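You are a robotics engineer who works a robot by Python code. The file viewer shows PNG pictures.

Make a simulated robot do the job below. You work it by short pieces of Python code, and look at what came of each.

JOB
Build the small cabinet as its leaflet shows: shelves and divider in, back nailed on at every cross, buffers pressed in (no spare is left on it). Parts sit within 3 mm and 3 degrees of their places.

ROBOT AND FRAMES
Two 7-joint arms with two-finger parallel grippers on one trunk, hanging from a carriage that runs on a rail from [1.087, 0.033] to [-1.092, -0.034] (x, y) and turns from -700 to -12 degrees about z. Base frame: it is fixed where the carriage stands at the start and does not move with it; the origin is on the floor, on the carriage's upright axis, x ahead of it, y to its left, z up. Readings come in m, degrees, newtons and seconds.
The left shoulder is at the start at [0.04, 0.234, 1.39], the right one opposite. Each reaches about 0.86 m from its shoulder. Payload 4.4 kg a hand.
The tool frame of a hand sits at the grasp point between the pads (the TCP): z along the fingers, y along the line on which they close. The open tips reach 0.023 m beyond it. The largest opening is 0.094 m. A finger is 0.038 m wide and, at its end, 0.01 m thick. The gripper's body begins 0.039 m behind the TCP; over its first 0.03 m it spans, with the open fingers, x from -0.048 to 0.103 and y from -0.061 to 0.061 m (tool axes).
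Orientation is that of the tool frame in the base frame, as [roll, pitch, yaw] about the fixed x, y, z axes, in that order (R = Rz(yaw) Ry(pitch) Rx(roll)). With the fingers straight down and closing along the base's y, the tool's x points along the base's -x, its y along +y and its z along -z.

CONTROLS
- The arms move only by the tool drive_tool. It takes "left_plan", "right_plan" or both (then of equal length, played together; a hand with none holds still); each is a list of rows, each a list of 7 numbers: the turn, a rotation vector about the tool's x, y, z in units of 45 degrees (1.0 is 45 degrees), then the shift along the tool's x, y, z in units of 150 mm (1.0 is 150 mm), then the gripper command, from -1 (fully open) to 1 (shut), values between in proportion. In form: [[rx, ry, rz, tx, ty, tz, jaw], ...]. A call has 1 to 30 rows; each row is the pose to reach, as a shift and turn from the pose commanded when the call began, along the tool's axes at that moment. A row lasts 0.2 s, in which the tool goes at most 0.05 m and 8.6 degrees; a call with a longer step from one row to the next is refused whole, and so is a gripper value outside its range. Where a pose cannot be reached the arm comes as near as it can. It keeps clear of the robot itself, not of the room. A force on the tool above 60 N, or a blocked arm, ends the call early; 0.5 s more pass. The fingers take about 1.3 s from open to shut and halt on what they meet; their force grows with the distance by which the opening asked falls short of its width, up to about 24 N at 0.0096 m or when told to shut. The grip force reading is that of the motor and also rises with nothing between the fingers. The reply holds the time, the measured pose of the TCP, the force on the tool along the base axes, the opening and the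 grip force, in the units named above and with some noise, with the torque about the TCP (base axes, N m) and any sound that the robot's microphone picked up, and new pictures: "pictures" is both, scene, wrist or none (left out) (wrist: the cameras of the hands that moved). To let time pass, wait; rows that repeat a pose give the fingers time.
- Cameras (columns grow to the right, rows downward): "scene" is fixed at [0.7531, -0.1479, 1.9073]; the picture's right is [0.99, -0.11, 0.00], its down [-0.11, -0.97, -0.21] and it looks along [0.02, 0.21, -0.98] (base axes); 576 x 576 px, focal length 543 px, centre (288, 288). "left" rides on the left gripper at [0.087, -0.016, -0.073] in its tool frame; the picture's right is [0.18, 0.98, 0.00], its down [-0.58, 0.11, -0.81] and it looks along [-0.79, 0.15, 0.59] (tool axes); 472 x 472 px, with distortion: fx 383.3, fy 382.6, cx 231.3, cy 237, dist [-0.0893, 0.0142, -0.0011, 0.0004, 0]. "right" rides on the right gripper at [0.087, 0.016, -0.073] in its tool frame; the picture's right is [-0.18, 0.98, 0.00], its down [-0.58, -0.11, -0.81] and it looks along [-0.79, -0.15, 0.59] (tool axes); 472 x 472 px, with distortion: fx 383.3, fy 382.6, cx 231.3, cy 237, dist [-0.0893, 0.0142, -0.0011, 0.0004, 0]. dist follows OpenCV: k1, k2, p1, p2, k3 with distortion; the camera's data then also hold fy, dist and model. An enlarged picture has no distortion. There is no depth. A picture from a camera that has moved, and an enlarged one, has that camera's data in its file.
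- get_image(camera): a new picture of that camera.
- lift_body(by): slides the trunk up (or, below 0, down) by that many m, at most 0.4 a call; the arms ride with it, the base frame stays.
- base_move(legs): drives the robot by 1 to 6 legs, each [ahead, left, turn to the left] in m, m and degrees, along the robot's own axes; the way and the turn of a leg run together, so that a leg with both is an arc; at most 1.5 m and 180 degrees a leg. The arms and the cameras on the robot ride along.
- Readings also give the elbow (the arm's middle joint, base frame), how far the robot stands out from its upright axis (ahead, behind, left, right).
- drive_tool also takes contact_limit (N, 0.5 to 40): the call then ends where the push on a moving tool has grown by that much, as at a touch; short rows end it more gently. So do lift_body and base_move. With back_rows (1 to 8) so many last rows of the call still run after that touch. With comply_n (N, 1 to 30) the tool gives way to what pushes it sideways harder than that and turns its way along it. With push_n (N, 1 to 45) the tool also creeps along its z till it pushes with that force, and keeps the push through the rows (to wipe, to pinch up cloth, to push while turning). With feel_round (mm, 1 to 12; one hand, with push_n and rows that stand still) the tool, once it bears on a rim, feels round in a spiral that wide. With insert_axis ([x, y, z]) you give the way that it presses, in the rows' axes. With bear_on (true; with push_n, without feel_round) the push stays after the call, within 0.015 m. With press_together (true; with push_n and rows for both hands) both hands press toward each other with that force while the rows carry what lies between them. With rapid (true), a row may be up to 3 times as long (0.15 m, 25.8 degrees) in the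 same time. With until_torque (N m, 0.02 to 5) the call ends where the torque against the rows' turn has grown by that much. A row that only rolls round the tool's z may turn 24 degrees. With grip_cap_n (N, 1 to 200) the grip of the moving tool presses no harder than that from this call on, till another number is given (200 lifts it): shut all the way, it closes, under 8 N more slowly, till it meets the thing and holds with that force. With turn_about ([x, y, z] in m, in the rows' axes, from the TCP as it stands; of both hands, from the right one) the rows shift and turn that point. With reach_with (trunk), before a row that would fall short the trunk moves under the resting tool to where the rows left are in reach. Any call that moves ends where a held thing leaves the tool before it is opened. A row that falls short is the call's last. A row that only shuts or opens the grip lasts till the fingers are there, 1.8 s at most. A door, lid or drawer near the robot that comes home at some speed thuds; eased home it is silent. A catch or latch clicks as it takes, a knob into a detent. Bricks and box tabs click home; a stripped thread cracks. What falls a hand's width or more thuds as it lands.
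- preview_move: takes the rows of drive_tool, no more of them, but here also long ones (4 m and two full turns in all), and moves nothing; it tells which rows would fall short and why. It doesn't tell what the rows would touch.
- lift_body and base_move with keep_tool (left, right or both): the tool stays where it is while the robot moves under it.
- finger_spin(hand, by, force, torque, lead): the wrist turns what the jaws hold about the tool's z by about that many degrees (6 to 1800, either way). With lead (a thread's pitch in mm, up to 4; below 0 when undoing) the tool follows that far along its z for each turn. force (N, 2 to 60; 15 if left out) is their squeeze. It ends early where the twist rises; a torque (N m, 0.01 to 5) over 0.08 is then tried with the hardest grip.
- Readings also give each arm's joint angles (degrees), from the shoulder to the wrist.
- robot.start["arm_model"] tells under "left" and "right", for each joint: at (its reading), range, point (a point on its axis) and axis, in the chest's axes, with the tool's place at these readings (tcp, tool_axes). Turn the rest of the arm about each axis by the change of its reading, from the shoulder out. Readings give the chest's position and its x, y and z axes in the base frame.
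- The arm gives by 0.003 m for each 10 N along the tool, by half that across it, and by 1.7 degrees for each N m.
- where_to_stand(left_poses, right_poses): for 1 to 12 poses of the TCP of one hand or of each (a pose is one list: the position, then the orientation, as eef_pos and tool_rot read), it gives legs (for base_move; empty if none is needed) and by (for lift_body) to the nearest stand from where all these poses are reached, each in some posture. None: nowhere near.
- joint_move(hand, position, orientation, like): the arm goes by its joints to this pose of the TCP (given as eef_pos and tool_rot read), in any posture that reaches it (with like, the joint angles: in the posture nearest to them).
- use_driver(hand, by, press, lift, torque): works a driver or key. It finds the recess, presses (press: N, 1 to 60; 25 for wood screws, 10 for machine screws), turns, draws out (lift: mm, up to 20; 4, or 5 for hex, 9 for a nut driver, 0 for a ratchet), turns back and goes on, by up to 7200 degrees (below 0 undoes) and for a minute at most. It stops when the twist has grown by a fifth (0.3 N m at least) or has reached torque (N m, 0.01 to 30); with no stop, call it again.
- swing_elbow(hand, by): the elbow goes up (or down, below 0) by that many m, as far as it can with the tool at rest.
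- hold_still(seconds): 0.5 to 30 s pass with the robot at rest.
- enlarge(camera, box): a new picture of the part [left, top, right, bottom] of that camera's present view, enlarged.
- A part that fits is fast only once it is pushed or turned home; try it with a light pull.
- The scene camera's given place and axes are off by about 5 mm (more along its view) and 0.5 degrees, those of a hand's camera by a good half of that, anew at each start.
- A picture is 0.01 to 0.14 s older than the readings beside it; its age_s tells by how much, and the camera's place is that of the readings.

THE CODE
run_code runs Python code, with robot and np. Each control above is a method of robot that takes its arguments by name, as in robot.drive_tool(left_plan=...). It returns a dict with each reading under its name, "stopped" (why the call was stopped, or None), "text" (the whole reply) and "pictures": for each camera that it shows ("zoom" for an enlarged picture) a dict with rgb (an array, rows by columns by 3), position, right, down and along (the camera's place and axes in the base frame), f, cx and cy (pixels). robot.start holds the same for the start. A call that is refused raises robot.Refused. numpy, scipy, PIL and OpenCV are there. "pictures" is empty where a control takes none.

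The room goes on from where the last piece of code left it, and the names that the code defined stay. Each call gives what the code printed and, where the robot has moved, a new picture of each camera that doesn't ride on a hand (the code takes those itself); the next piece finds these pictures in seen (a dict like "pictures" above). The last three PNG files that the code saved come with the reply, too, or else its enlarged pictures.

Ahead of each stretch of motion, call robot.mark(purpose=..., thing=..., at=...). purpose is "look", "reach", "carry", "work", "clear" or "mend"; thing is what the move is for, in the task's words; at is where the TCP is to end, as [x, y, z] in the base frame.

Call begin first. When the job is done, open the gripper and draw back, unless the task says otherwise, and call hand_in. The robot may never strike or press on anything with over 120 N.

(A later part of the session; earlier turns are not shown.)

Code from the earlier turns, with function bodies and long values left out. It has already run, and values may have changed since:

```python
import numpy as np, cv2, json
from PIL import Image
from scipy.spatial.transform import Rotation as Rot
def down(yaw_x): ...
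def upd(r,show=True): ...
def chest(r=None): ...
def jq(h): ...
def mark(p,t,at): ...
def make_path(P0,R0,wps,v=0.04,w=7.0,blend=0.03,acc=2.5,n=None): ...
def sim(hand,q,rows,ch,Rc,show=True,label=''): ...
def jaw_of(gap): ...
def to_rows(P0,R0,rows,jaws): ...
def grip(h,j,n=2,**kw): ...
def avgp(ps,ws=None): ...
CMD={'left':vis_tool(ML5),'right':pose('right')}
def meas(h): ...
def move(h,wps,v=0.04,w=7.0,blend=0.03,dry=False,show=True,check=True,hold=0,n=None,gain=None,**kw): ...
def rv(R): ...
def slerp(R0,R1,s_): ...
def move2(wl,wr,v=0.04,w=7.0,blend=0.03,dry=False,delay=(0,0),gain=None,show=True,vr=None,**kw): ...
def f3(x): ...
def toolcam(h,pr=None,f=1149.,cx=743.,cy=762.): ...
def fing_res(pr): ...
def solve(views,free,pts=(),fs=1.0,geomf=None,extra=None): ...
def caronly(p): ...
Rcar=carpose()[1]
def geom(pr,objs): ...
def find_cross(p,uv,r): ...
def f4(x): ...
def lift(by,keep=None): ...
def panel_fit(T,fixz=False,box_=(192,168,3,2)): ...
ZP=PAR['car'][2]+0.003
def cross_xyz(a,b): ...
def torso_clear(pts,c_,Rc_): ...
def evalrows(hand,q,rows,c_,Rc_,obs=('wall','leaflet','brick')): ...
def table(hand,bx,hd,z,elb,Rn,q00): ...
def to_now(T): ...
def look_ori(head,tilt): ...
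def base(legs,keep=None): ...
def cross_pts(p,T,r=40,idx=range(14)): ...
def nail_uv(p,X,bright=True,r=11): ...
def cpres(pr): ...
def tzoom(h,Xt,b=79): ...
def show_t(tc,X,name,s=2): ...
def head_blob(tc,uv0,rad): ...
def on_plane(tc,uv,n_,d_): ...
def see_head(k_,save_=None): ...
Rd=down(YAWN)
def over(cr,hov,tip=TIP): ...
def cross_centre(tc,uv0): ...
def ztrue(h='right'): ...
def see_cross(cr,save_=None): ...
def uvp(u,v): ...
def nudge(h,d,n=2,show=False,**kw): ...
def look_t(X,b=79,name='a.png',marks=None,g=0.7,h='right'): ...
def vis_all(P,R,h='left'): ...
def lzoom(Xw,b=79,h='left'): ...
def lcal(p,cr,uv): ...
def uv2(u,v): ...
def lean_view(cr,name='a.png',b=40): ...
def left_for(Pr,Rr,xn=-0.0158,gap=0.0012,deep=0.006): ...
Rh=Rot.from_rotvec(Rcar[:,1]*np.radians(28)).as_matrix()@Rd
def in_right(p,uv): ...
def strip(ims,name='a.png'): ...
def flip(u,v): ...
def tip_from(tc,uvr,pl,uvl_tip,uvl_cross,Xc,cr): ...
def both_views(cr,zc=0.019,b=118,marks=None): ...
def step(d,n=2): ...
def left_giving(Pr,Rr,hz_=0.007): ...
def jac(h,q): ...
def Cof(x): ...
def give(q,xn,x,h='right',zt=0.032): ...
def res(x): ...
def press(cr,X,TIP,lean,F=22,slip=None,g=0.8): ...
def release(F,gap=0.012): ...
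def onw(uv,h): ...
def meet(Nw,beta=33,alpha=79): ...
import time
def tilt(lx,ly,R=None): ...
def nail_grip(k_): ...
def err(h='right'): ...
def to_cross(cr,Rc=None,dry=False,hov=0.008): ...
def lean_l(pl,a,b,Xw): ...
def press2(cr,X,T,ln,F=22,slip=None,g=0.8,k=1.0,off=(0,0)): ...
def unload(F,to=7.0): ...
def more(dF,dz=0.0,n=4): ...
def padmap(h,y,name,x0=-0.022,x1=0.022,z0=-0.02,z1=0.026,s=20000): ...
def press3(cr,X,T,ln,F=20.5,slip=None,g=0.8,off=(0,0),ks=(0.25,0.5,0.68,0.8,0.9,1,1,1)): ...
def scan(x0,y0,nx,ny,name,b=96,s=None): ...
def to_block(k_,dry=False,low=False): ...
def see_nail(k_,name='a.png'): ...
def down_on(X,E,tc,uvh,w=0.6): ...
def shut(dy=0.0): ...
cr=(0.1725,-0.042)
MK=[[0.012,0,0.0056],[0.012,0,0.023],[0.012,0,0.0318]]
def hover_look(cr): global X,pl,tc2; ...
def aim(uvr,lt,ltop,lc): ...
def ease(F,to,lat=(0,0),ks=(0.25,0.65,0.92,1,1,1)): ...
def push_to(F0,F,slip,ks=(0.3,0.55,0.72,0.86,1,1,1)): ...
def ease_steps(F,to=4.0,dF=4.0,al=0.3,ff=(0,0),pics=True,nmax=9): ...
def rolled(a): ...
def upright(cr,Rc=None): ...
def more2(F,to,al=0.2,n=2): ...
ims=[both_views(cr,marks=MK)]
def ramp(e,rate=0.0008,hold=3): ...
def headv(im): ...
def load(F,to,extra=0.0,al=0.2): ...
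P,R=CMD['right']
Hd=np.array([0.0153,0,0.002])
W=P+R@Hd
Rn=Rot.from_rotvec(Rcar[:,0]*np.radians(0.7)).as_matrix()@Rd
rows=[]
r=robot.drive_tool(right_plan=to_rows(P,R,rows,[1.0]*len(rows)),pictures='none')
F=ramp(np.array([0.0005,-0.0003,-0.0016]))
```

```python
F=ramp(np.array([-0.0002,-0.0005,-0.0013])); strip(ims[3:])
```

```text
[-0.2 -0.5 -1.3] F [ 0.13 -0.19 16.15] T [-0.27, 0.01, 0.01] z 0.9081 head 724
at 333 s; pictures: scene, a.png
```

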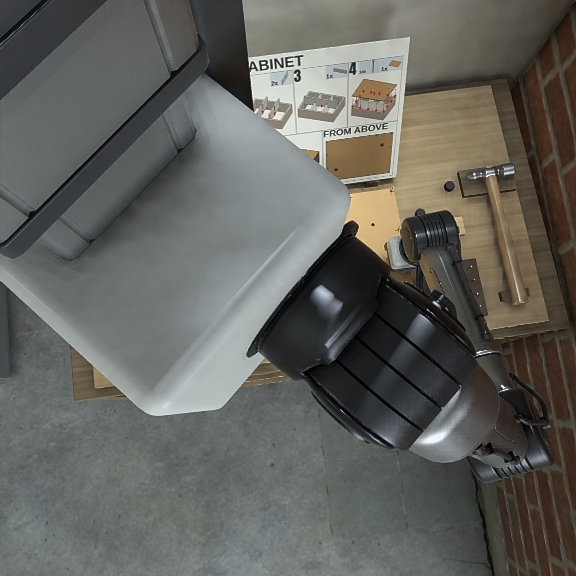

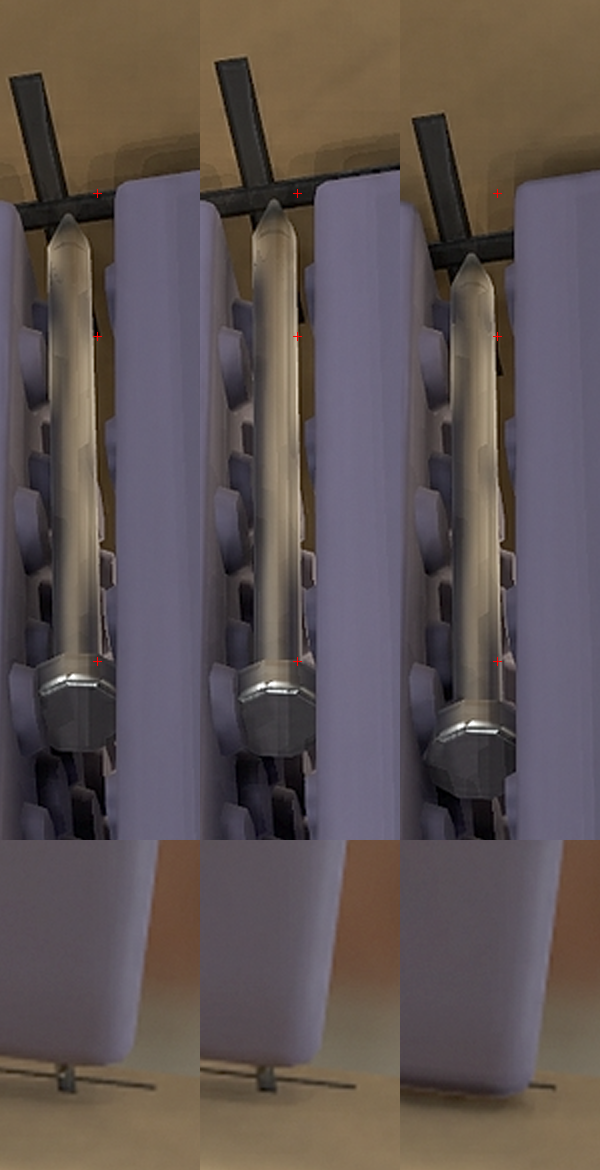

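```python
Pm=np.mean([x[0] for x in meas('right')],0); P,R=CMD['right']
R27=Rot.from_rotvec(Rcar[:,1]*np.radians(25)).as_matrix()@Rot.from_rotvec(Rcar[:,0]*np.radians(-1.5)).as_matrix()@Rd
Tn=np.array([0.015,-0.001,0.0405]); spot=cross_xyz(*cr)-Rcar[:,0]*0.02
P27=spot-R27@Tn
mark('mend','nail',P27)
r=move('right',[(Pm+[0,0,0.013],R),(P27+[0,0,0.003],R27),(P27,R27)],v=0.02,w=7,blend=0.004,pictures='none',gain=0,show=False,check=False)
print('err',(err()*1000).round(1),r['right_contact_force'])
tc2=look_t([0.012,0,0.016],118,'b.png',marks=MK)
r=grip('right',jaw_of(0.0052),1,pictures='none')
tc2=look_t([0.012,0,0.024],118,'a.png',marks=MK); p=lzoom(spot+[0,0,0.008],40); Image.fromarray(p['rgb'][::-1,::-1]).save('b.png')
```

```text
err [ 0.   0.6 -0.6] [-0.2, 0.6, 0.4]
t=336.2 stopped=None base=[0.6417, 0.0219, 42.7] chest_z=1.4926
 right: p=[1.0062, 0.0891, 0.9224] rot=[155.2, -1.6, -87.4] F=[0.6, -0.2, -0.5] T=[0.02, 0.01, -0.01] gap=0.0046 grip=0.0 q=[15.4, 36.6, -54.6, 90.8, 60.5, -77.7, -12.1] elb=[1.0361, -0.2071, 1.1928]
 extra: {'left_mean force': [0.11, -0.11, -0.28], 'right_mean force': [0.06, -0.27, -0.09], "right joints allow a turn about the tool's z of": [230.0, -170.0]}
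at 338 s; pictures: scene, a.png, b.png
```

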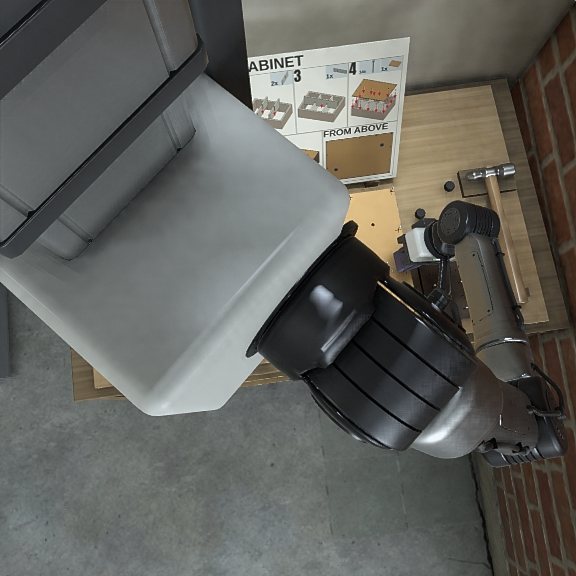

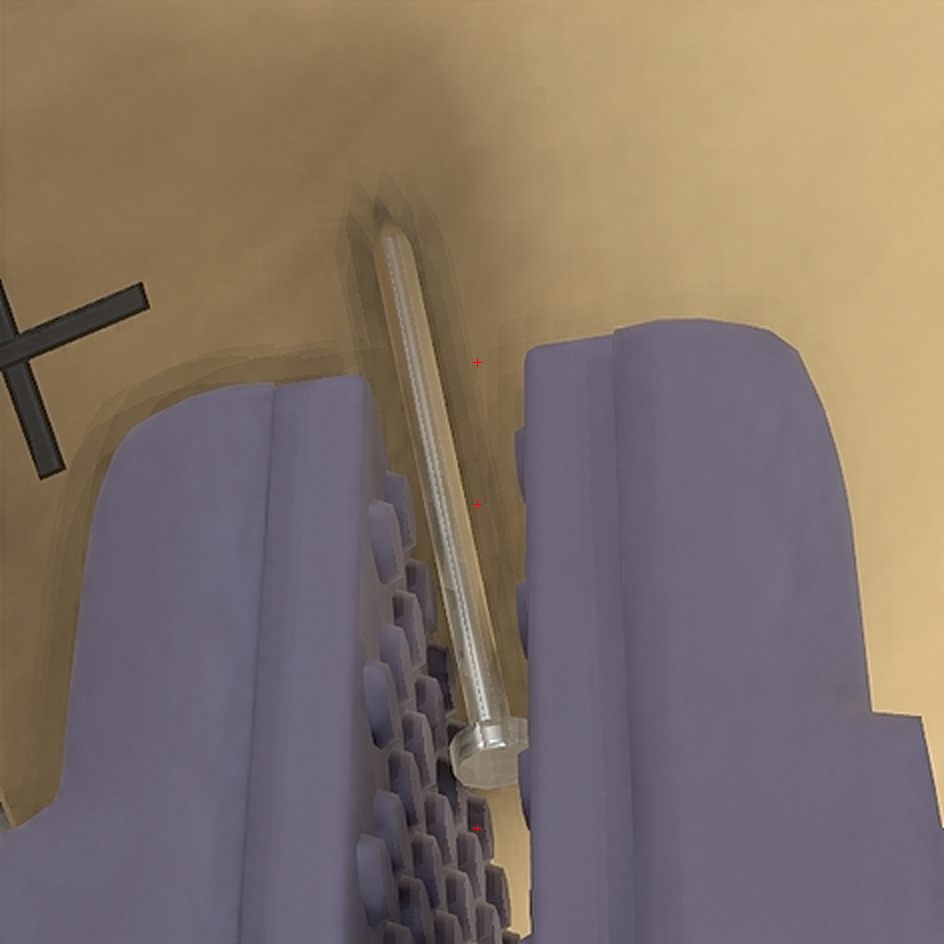

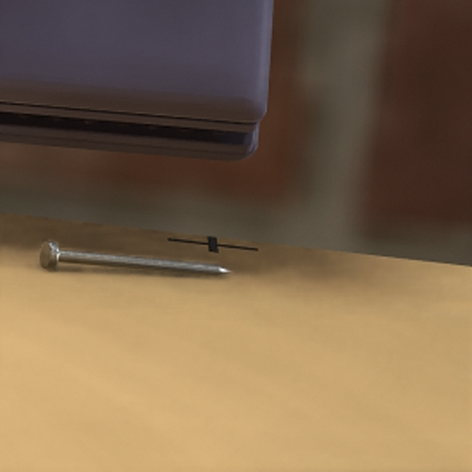

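```python
P,R=avgp(list(meas('right')))
def onw(uv,h): return P+R@on_plane(tc2,uv2(*uv),R[2],ZP+h-P[2])
t0=onw((383,212),0.0001); t1=onw((496,752),0.00175); dirn=(t1-t0); print(t0,t1,np.linalg.norm(dirn)); dirn[2]=0; dirn/=np.linalg.norm(dirn)
yawn=np.degrees(np.arctan2(-dirn[1],-dirn[0])); Rp=down(yawn); print(yawn,Rp[:,0],Rd[:,0])
hd=t1.copy(); Pp=hd-Rp@[0.0115,0,0]; Pp[2]=ZP+0.023
mark('mend','nail',Pp)
r=move('right',[(Pp+[0,0,0.012],Rp,jaw_of(0.012)),(Pp+[0,0,0.0065],Rp)],v=0.02,blend=0.003,check=False,pictures='none',gain=0,show=False)
E=err(); P,R=CMD['right']; P=P+R@E; print(E*1000)
Xh=R.T@(hd-P); Xt=R.T@(t0-P)
tc=look_t((Xh+Xt)/2,140,marks=[Xh,Xt],g=0.8)
```

```text
[0.9932 0.0737 0.8852] [0.9933 0.1018 0.8869] 0.028150407231303298
-90.17930910937936 [-0.0031 -1.      0.    ] [ 0.0318 -0.9995  0.    ]
[-0.6849  0.3269 -0.5399]
at 339 s; pictures: scene, a.png
```

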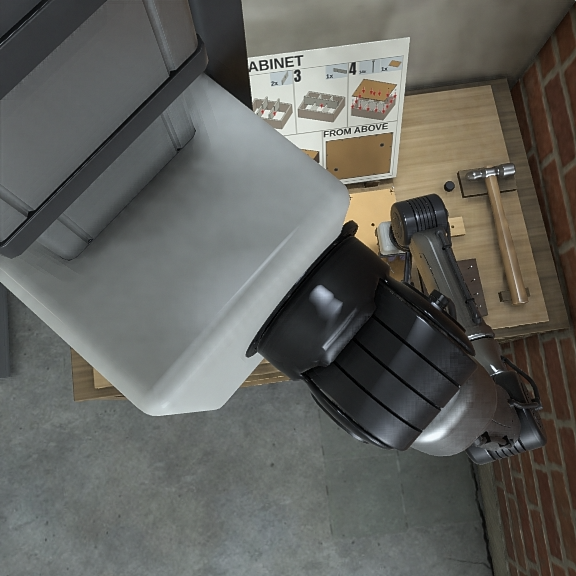

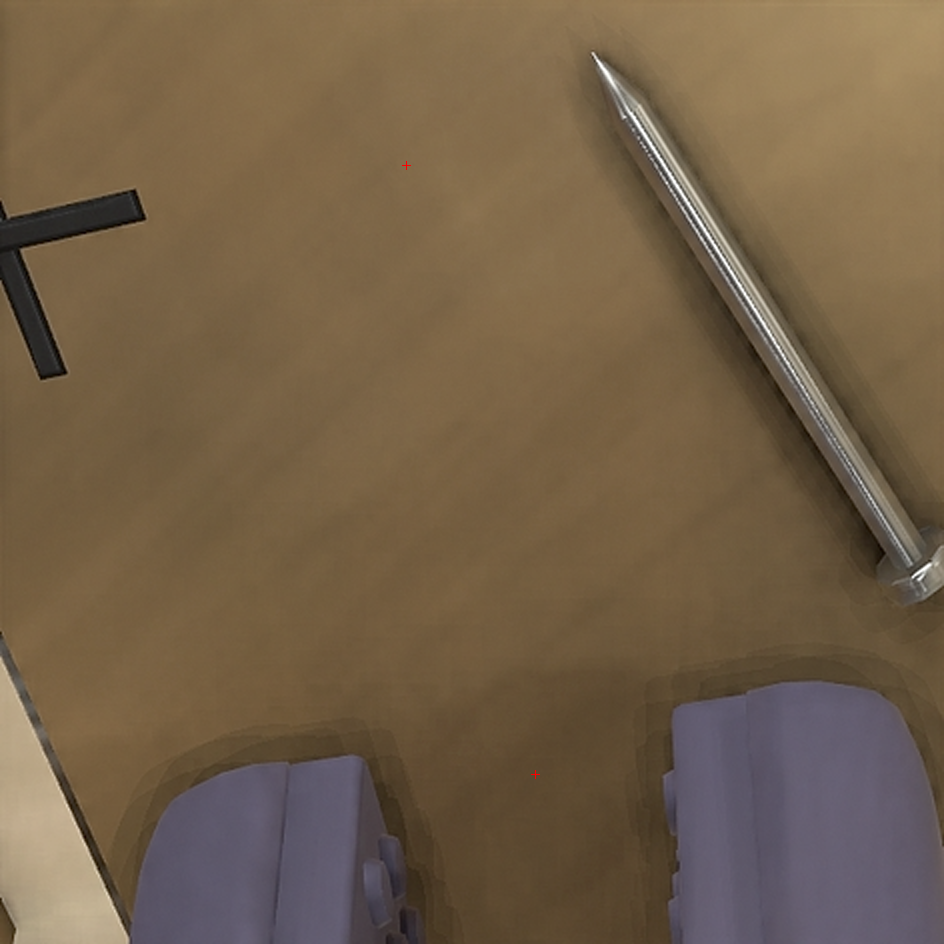

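```python
a=look_t([0.026,0.008,0.029],170,'a.png',g=0.8); t_=time.time(); time.sleep(1.0)
b=look_t([0.026,0.008,0.029],170,'b.png',g=0.8)
print(robot.get_image(camera='right')['text'][:200])
```

```text
taken
at 339 s; pictures: a.png, b.png
```

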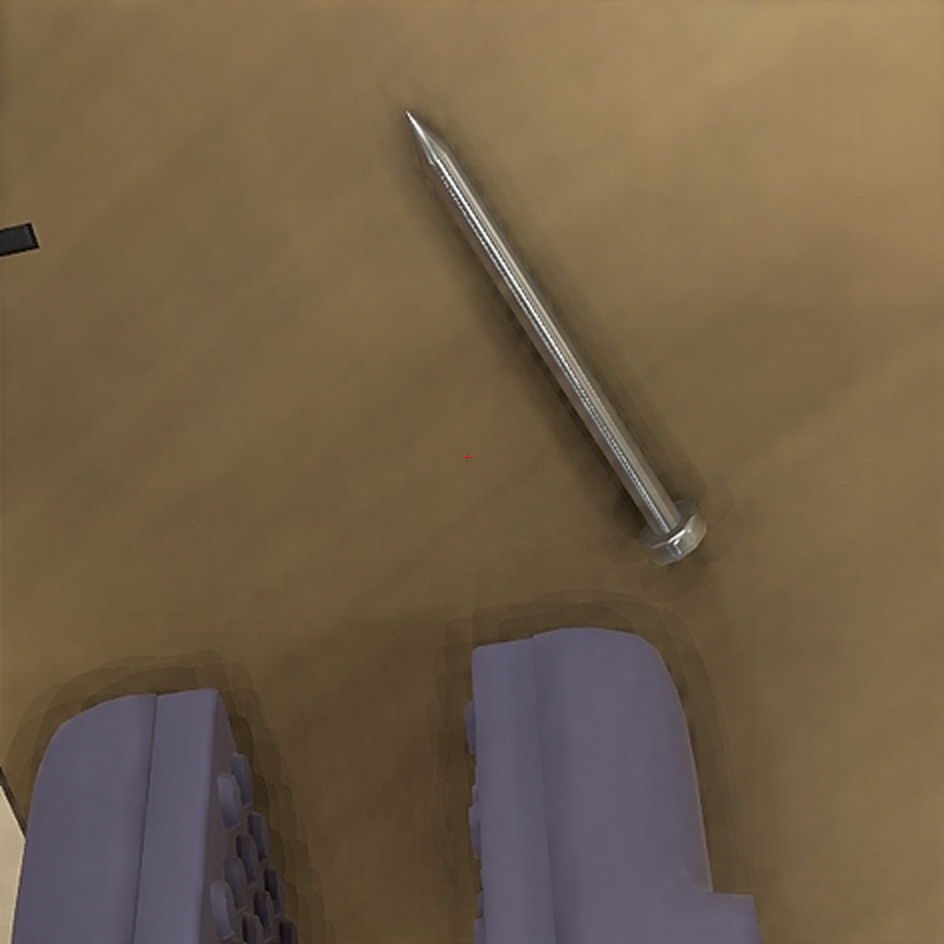

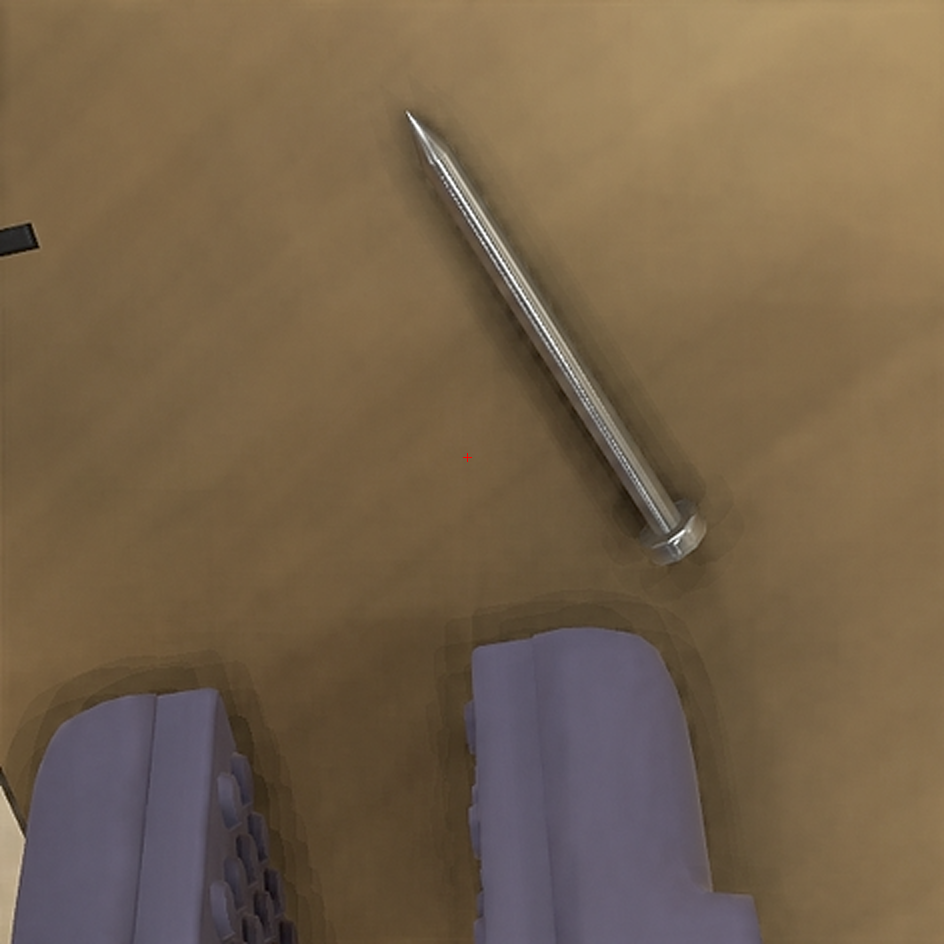

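```python
tc2=b
t0=onw((408,112),0.0005); t1=onw((675,534),0.00175); dirn=(t1-t0); print(t0,t1,np.linalg.norm(dirn)); dirn[2]=0; dirn/=np.linalg.norm(dirn)
yawn=np.degrees(np.arctan2(-dirn[1],-dirn[0])); Rp=down(yawn); print(yawn)
hd=t1.copy(); Pp=hd-Rp@[0.0115,0,0]; Pp[2]=ZP+0.023
mark('mend','nail',Pp)
r=move('right',[(Pp+[0,0,0.0065],Rp,jaw_of(0.014))],v=0.015,check=False,pictures='none',gain=0,show=False,hold=1)
E=err(); P,R=CMD['right']; P=P+R@E; print(E*1000)
Xh=R.T@(hd-P); Xt=R.T@(t0-P); print(Xh*1000)
tc=look_t((Xh+Xt)/2,140,marks=[Xh,Xt],g=0.8)
```

```text
[0.9852 0.0708 0.8856] [0.9744 0.094  0.8869] 0.02558295337204141
-65.20719720934478
[ 0.3895 -0.1522  0.2926]
[11.1105  0.1522 27.4574]
at 341 s; pictures: scene, a.png
```

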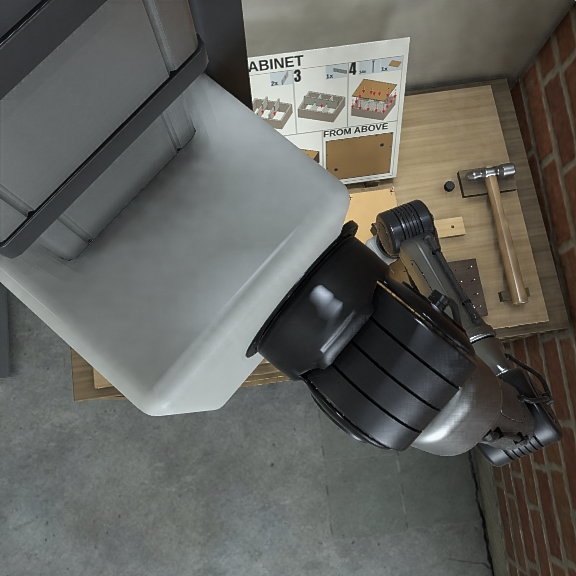

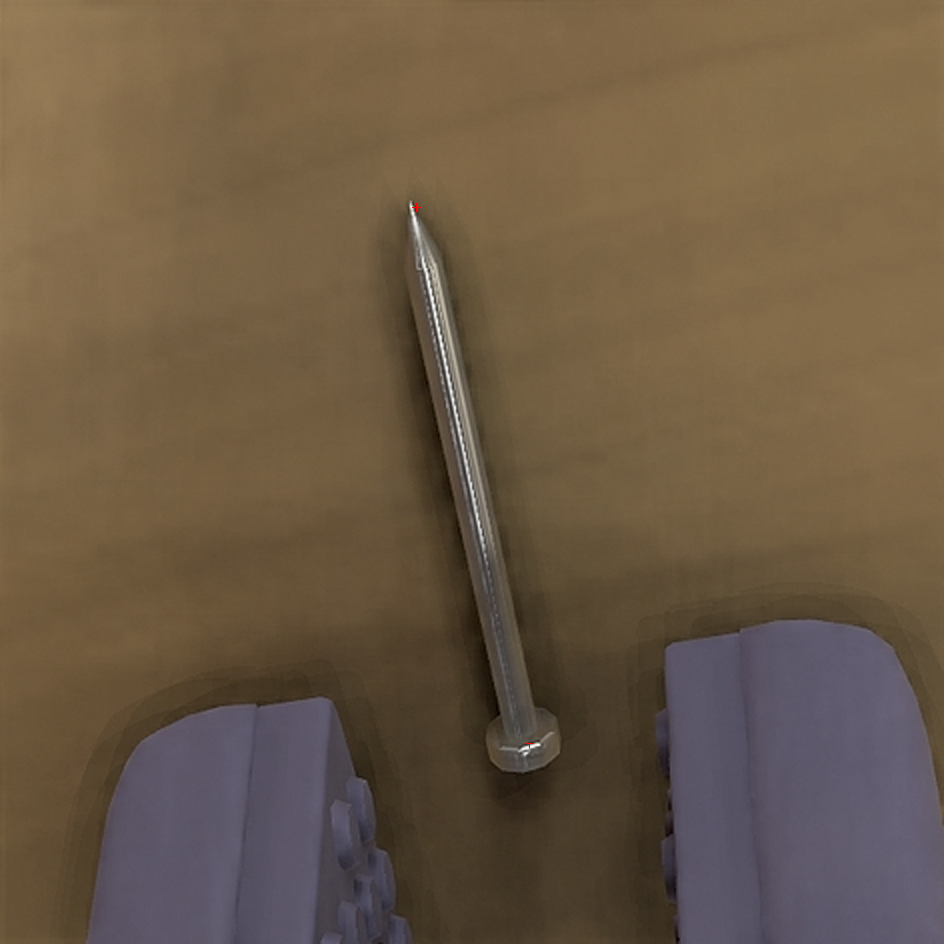

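```python
P,R=CMD['right']
r=move('right',[(P+R@[0.0,0.0,0.004],R),(P+R@[0.0,0.0,0.0085],R)],n=4,blend=0.001,check=False,contact_limit=2.5,pictures='none')
r=grip('right',1.0,2,pictures='none')
r=nudge('right',[0,0,-15],n=3,show=True)
tc=look_t([0.025,0,0.0215],140,marks=[[0.012,0,0.0215],[0.0376,0,0.0225]],g=0.8)
pl=lzoom(CMD['right'][0]+Rp@[0.02,0,0.022],79); Image.fromarray(pl['rgb'][::-1,::-1]).save('b.png')
```

```text
t=342.8 stopped=stopped in row 4 (right hand): the force on the tool changed by as much as was asked; the commanded pose now lies on the row's line, as far along as the tool got base=[0.6417, 0.0219, 42.7] chest_z=1.4925
 right: p=[0.9694, 0.1042, 0.9078] rot=[179.9, 0.1, -65.1] F=[-0.6, -0.5, 0.6] T=[-0.01, -0.03, 0.05] gap=0.0133 grip=0.0 q=[16.1, 35.1, -68.2, 99.8, 28.7, -74.2, -10.5] elb=[1.0347, -0.1975, 1.1853]
 extra: {"right joints allow a turn about the tool's z of": [220.0, -210.0], 'stopped in row 4 (right hand)': "the force on the tool changed by as much as was asked; the commanded pose now lies on the row's line, as far along as the tool got"}
  vs cmd: tcp [-0.2 -0.3  1.7] [0.05 0.13 0.11] cam [-0.3 -0.6  2.9] [ 0.16  0.05 -0.04] fk [ 0.7 -0.6  2.9] [0.13 0.02 0.06]
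t=343.8 stopped=None base=[0.6417, 0.0219, 42.7] chest_z=1.4926
 right: p=[0.9694, 0.1042, 0.9079] rot=[179.9, 0.1, -65.1] F=[0.0, -0.4, -0.6] T=[0.04, 0.01, 0.01] gap=0.0022 grip=23.6 q=[16.1, 35.1, -68.2, 99.8, 28.7, -74.2, -10.5] elb=[1.0347, -0.1975, 1.1853]
 extra: {'left_mean force': [0.08, -0.25, -0.13], 'right_mean force': [0.08, 0.1, 0.36], "right joints allow a turn about the tool's z of": [220.0, -210.0]}
t=344.8 stopped=None base=[0.6417, 0.0219, 42.7] chest_z=1.4926
 right: p=[0.9693, 0.1031, 0.9212] rot=[-180.0, 0.1, -65.1] F=[0.0, 0.3, -0.9] T=[0.01, 0.0, -0.01] gap=0.0022 grip=23.4 q=[16.4, 36.0, -67.9, 102.5, 29.1, -76.2, -9.9] elb=[1.0331, -0.199, 1.1884]
 extra: {"right joints allow a turn about the tool's z of": [220.0, -210.0]}
  vs cmd: tcp [-0.1 -0.9 -2.2] [-0.02 -0.05  0.07] cam [-0.6 -0.2 -1.3] [ 0.09 -0.11 -0.08] fk [ 1.1 -0.6 -0.6] [-0.07 -0.17  0.1 ]
at 345 s; pictures: scene, a.png, b.png
```

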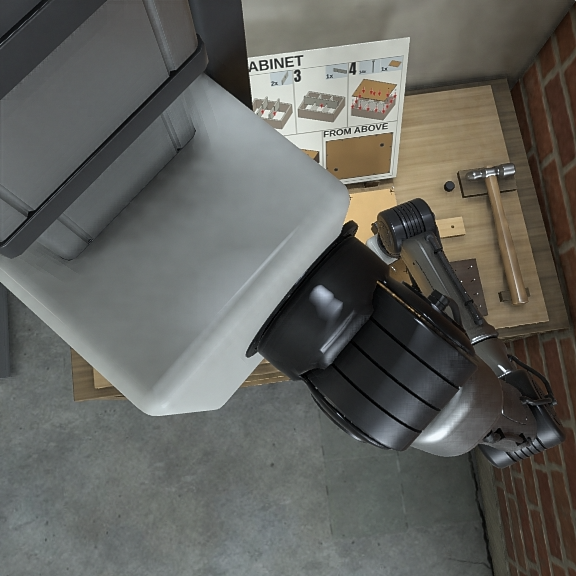

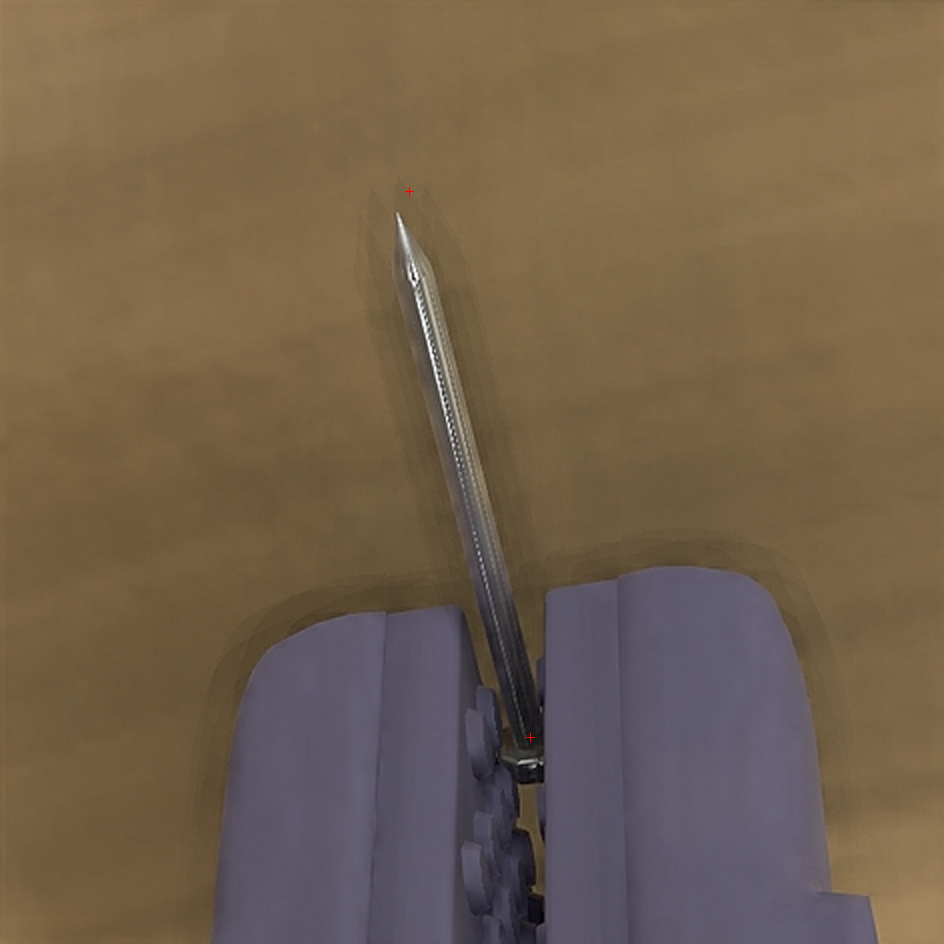

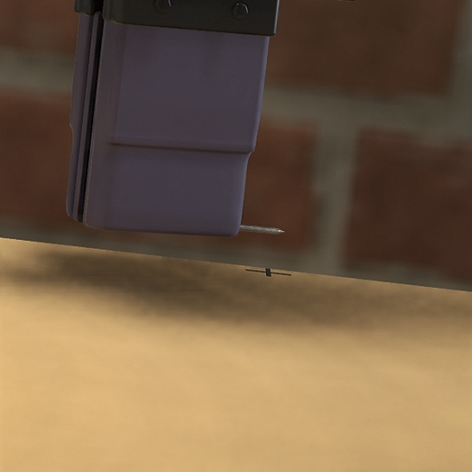

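```python
TN=np.array([0.0366,-0.0006,0.0222])
Nw=np.array([0.90,0.17,0.99]); Pr_,Rr_,Pl_,Rl_=meet(Nw,43,67); Pc,Rc_=CMD['left']
wl=[(Pl_-Rl_[:,2]*0.12+[0,0,-0.025],slerp(Rc_,Rl_,0.8),jaw_of(0.03)),(Pl_-Rl_[:,2]*0.05,Rl_,jaw_of(0.016)),(Pl_-Rl_[:,2]*0.016,Rl_)]
Pr,Rr=CMD['right']; wr=[(Pr+[-0.01,0,0.03],slerp(Rr,Rr_,0.2)),(Pr_,Rr_)]
c_,Rc0=chest(); q_=sim('left',jq('left'),make_path(*CMD['left'],wl),c_,Rc0)
assert q_[1]>-7 and q_[5]<-8
mark('mend','nail',Pl_)
r=move2(wl,wr,pictures='none',blend=0.02)
Pl,Rl=avgp(list(meas('left'))); Pr,Rr=avgp(list(meas('right')))
Xn=Rl.T@(Pr+Rr@TN-Pl); print(Xn*1000)
tl=look_t(Xn-[0.008,0,0],118,h='left',g=0.7,marks=[Xn,Xn-[0.0177,0,0]])
tr=look_t(TN,200,name='b.png',g=0.8,marks=[TN,Rr.T@(Pl+Rl@[-0.0186,0.008,0.023]-Pr),Rr.T@(Pl+Rl@[-0.0186,-0.008,0.023]-Pr)])
```

```text
18 rows q [-27.   2. -35. 104.   7. -15.  67.] elb [0.406 0.117 1.146] err 0.0 0.0 margin 13.0 j 1 {}
sim left 18 rows q [-27.   2. -35. 104.   7. -15.  67.] elb [0.406 0.117 1.146] err 0.0 0.0 margin 13.0 j 1 {}
sim right 18 rows q [ 21.  22. -53.  91.  73. -88.  -2.] elb [ 1.015 -0.114  1.167] err 0.0 0.0 margin 27.0 j 6 {}
arm to arm 0.053
t=349.0 stopped=None base=[0.6417, 0.0219, 42.7] chest_z=1.4926
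 left: p=[0.8726, 0.156, 1.0046] rot=[-113.1, -0.1, -88.2] F=[-0.4, -0.4, 0.1] T=[-0.01, -0.02, 0.02] gap=0.0163 grip=0.0 q=[-26.9, 1.2, -34.7, 104.5, 9.4, -16.0, 64.6] elb=[0.4083, 0.1084, 1.1469]
 right: p=[0.9122, 0.2086, 1.0062] rot=[137.1, 0.0, -87.9] F=[-0.4, -0.7, -0.2] T=[0.0, 0.05, -0.01] gap=0.0022 grip=24.1 q=[21.1, 22.1, -52.8, 91.3, 72.8, -88.8, -2.3] elb=[1.0158, -0.1113, 1.1647]
 extra: {"left joints allow a turn about the tool's z of": [360.0, -70.0], "right joints allow a turn about the tool's z of": [190.0, -170.0]}
  vs cmd: tcp [ 2.6 -1.4  1.7] [-0.1   0.1  -0.03] cam [ 1.8 -1.1  2.3] [-0.16  0.02  0.05] fk [ 2.2 -1.   2.5] [-0.06  0.04 -0.09]
  vs cmd: tcp [-1.3  1.6 -0.4] [ 0.   -0.1   0.27] cam [-0.4  0.8 -0.9] [-0.12 -0.03  0.02] fk [0.1 1.5 0.7] [ 0.02 -0.16  0.19]
[-14.1652   3.1509  31.6154]
at 349 s; pictures: scene, a.png, b.png
```

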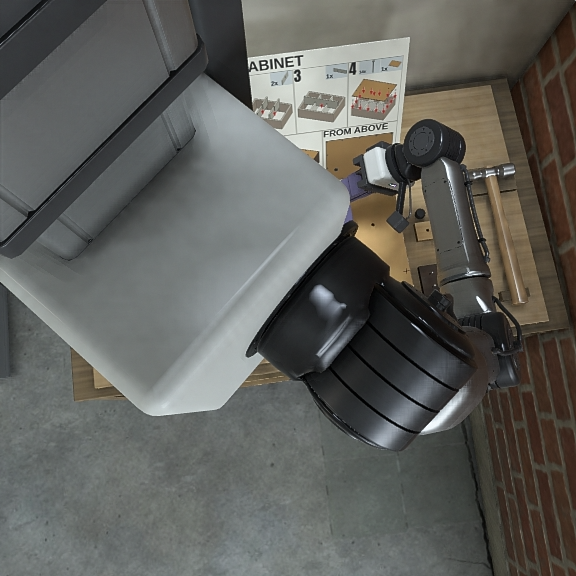

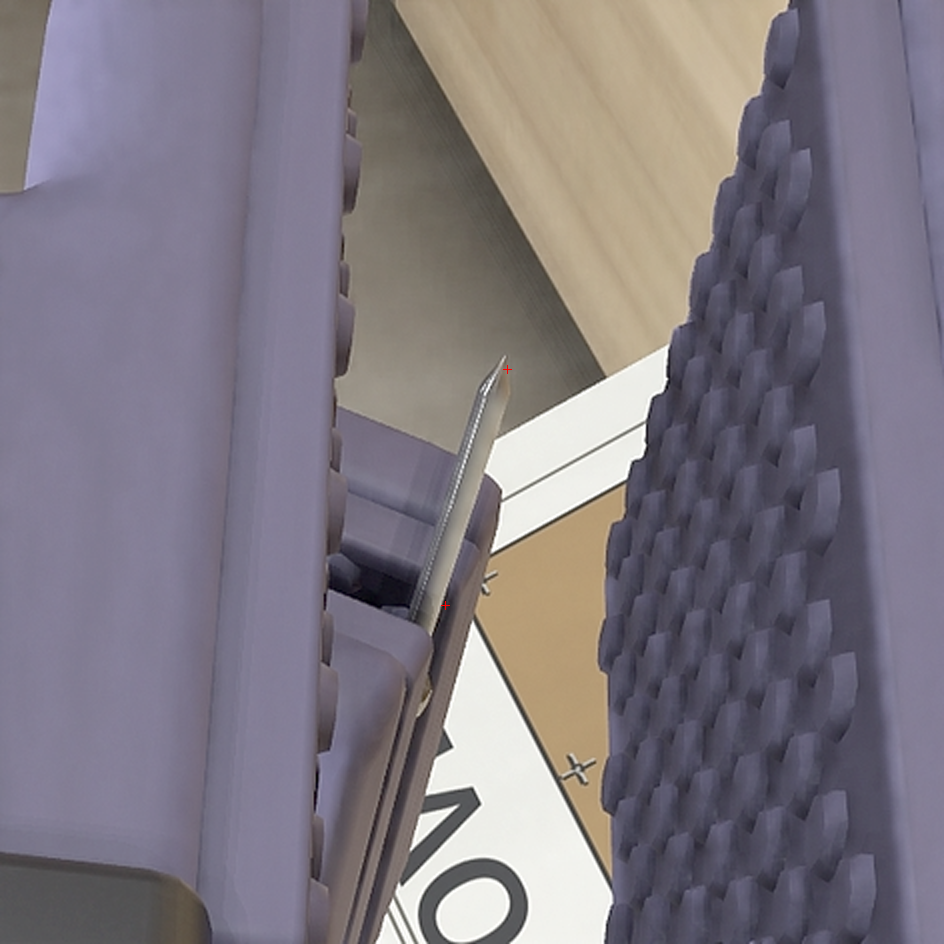

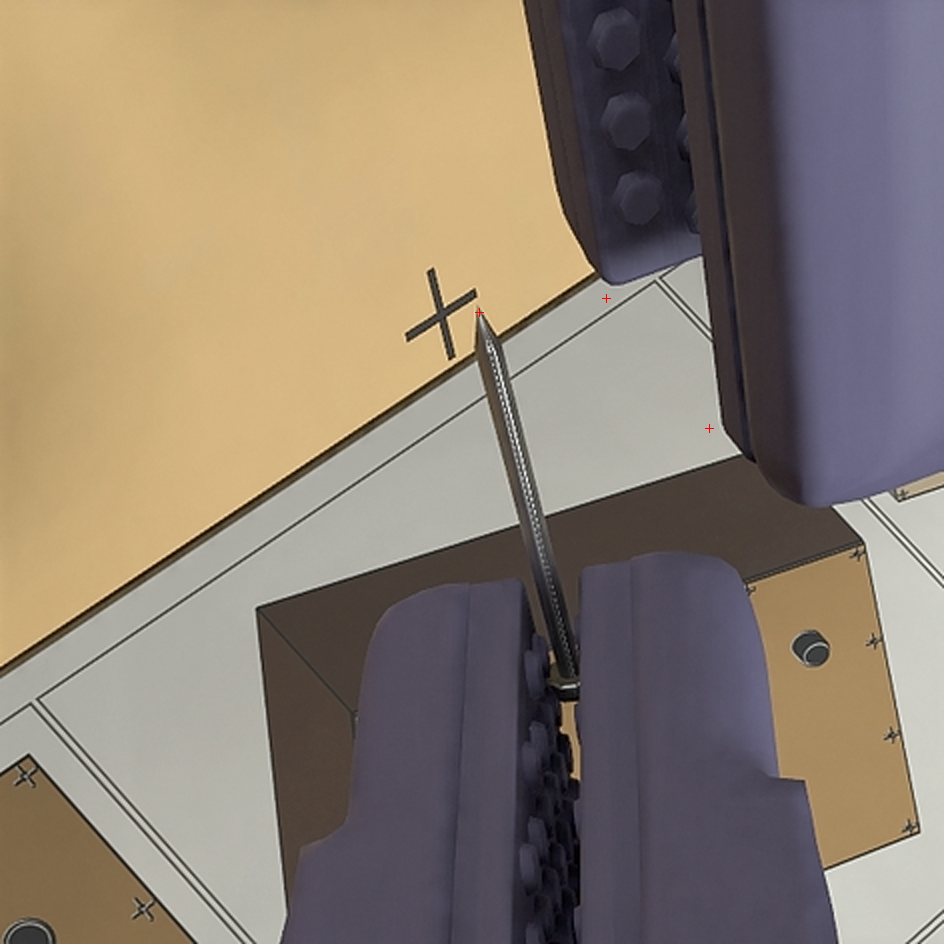

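```python
r=nudge('left',[-2.4,2.4,15.8],n=3,show=False,hold=1)
tl=look_t([-0.0186,0,0.017],100,h='left',g=0.7,marks=[[-0.0116,0,0.017],[-0.0293,0,0.017]])
Pl,Rl=avgp(list(meas('left'))); Pr,Rr=avgp(list(meas('right'))); print(Rl.T@(Pr+Rr@TN-Pl)*1000)
tr=look_t(TN,160,name='b.png',g=0.8,marks=[TN,TN-[0.007,0,0]])
```

```text
[-12.1156   0.2994  17.5893]
at 350 s; pictures: scene, a.png, b.png
```

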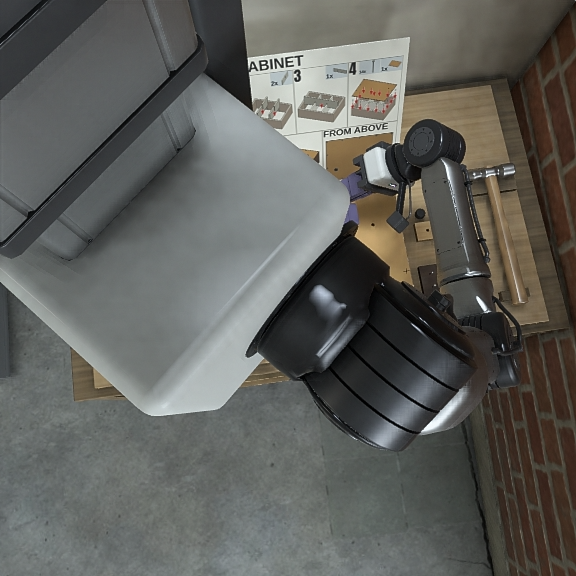

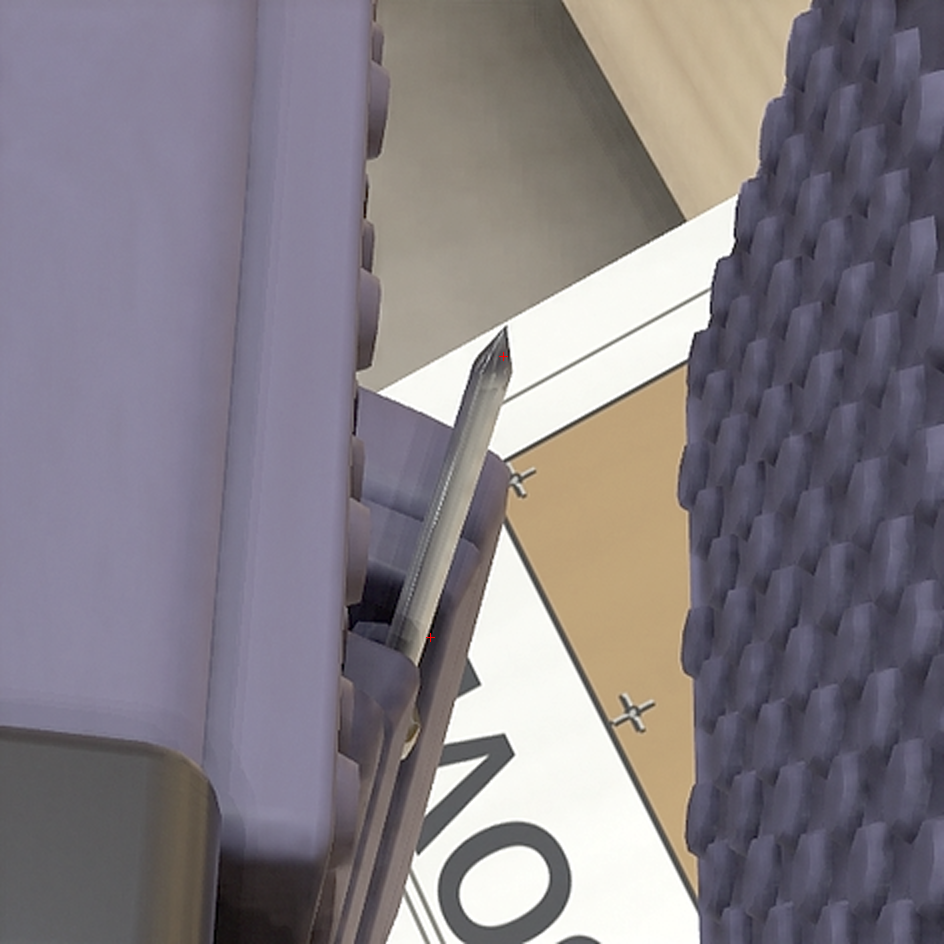

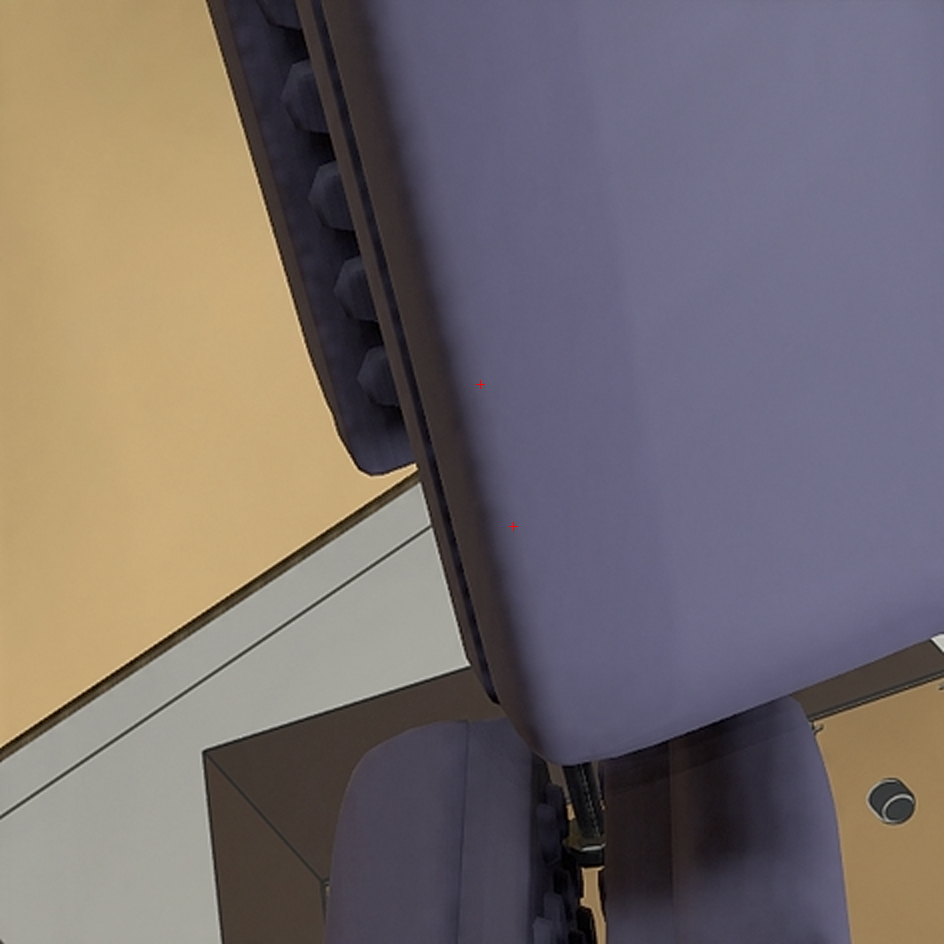

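```python
P,R=CMD['left']
r=move('left',[(P+R@[0,-0.0005,0],R,1.0)],n=1,check=False,pictures='none',gain=0,show=False)
r=grip('left',1.0,1,pictures='none')
assert r['left_finger_gap']<0.002 and r['left_grasp_force']>20
r=grip('right',jaw_of(0.012),1,pictures='none')
HL=np.array([-0.0375,-0.0005,0.018])
Ph=np.array([0.935,0.16,1.03]); Pl_,Rl_=left_giving(Ph,Rh)
Pr,Rr=CMD['right']; Pc,Rc_=CMD['left']
mark('mend','nail',Ph)
r=move2([(Pc+[0.003,-0.003,0.0],Rc_),(Pl_,Rl_)],[(Pr-Rr[:,2]*0.03,Rr),(Ph-Rh[:,2]*0.06,Rh),(Ph-Rh[:,2]*0.024,Rh)],v=0.04,vr=0.008,blend=0.008,delay=(2,0),pictures='none')
Pl,Rl=avgp(list(meas('left'))); Pr,Rr=avgp(list(meas('right')))
Xh=Rr.T@(Pl+Rl@HL-Pr); Xe=Rr.T@(Pl+Rl@[-0.0186,0,0.018]-Pr); print(Xh*1000)
tr=look_t((Xh+Xe)/2,118,g=0.8,marks=[Xh,Xe])
tl=look_t(HL+[0.004,0,0],100,h='left',name='b.png',g=0.7,marks=[HL,Rl.T@(Pr+Rr@[0.0186,0.006,0.023]-Pl),Rl.T@(Pr+Rr@[0.0186,-0.006,0.023]-Pl)])
```

```text
t=351.3 stopped=None base=[0.6417, 0.0219, 42.7] chest_z=1.4926
 left: p=[0.8837, 0.1578, 0.9957] rot=[-113.1, 0.0, -88.3] F=[0.5, -0.4, 0.3] T=[0.03, -0.05, -0.05] gap=0.0005 grip=24.1 q=[-25.0, 0.4, -34.8, 101.7, 9.8, -15.2, 64.6] elb=[0.4194, 0.1169, 1.1416]
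 extra: {'left_mean force': [-0.11, 0.01, 0.2], 'right_mean force': [-0.16, 0.18, -0.26], "left joints allow a turn about the tool's z of": [360.0, -70.0]}
t=352.1 stopped=None base=[0.6417, 0.0219, 42.7] chest_z=1.4926
 right: p=[0.912, 0.2088, 1.0061] rot=[137.1, 0.0, -87.9] F=[0.1, 0.4, 0.1] T=[-0.02, 0.0, -0.01] gap=0.0122 grip=0.1 q=[21.0, 22.1, -52.8, 91.3, 72.8, -88.8, -2.3] elb=[1.0158, -0.1113, 1.1647]
 extra: {'left_mean force': [0.1, 0.04, 0.43], 'right_mean force': [-0.19, 0.11, -0.34], "right joints allow a turn about the tool's z of": [190.0, -170.0]}
sim left 21 rows q [-13.   9. -52. 102. -28. -27.  27.] elb [0.438 0.202 1.124] err 0.0 0.0 margin 23.0 j 2 {'carcass': (0.043, 'cam')}
sim right 21 rows q [ 21.  32. -53. 109.  64. -92.   8.] elb [ 1.048 -0.163  1.191] err 0.0 0.0 margin 20.0 j 6 {}
arm to arm 0.043
t=356.6 stopped=None base=[0.6417, 0.0219, 42.7] chest_z=1.493
 left: p=[0.8986, 0.1455, 0.9996] rot=[-179.7, 62.4, -178.1] F=[-0.3, 0.6, -0.8] T=[-0.01, 0.01, -0.03] gap=0.0005 grip=23.9 q=[-12.1, 9.9, -53.3, 102.0, -29.1, -27.4, 28.9] elb=[0.4395, 0.2079, 1.1252]
 right: p=[0.946, 0.1621, 1.05] rot=[152.1, 0.0, -88.2] F=[1.0, 0.2, -0.1] T=[-0.03, -0.02, 0.02] gap=0.0122 grip=0.1 q=[21.1, 32.1, -53.4, 109.3, 63.7, -91.7, 7.8] elb=[1.0503, -0.1642, 1.1884]
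 extra: {"left joints allow a turn about the tool's z of": [290.0, -110.0], "right joints allow a turn about the tool's z of": [180.0, -190.0]}
  vs cmd: tcp [ 0.  -2.3  0.4] [-0.13 -0.4  -0.19] cam [-0.6 -0.3 -0. ] [-0.21 -0.53 -0.07] fk [-0.5 -1.5  1.1] [-0.16 -0.37 -0.18]
  vs cmd: tcp [-0.3  1.7 -1.2] [ 0.   -0.1  -0.03] cam [-1.  -0.7 -0.4] [-0.14 -0.12 -0.15] fk [-0.8  0.6  0.4] [-0.09 -0.08  0.04]
[13.4416  0.488  29.9787]
at 357 s; pictures: scene, a.png, b.png
```

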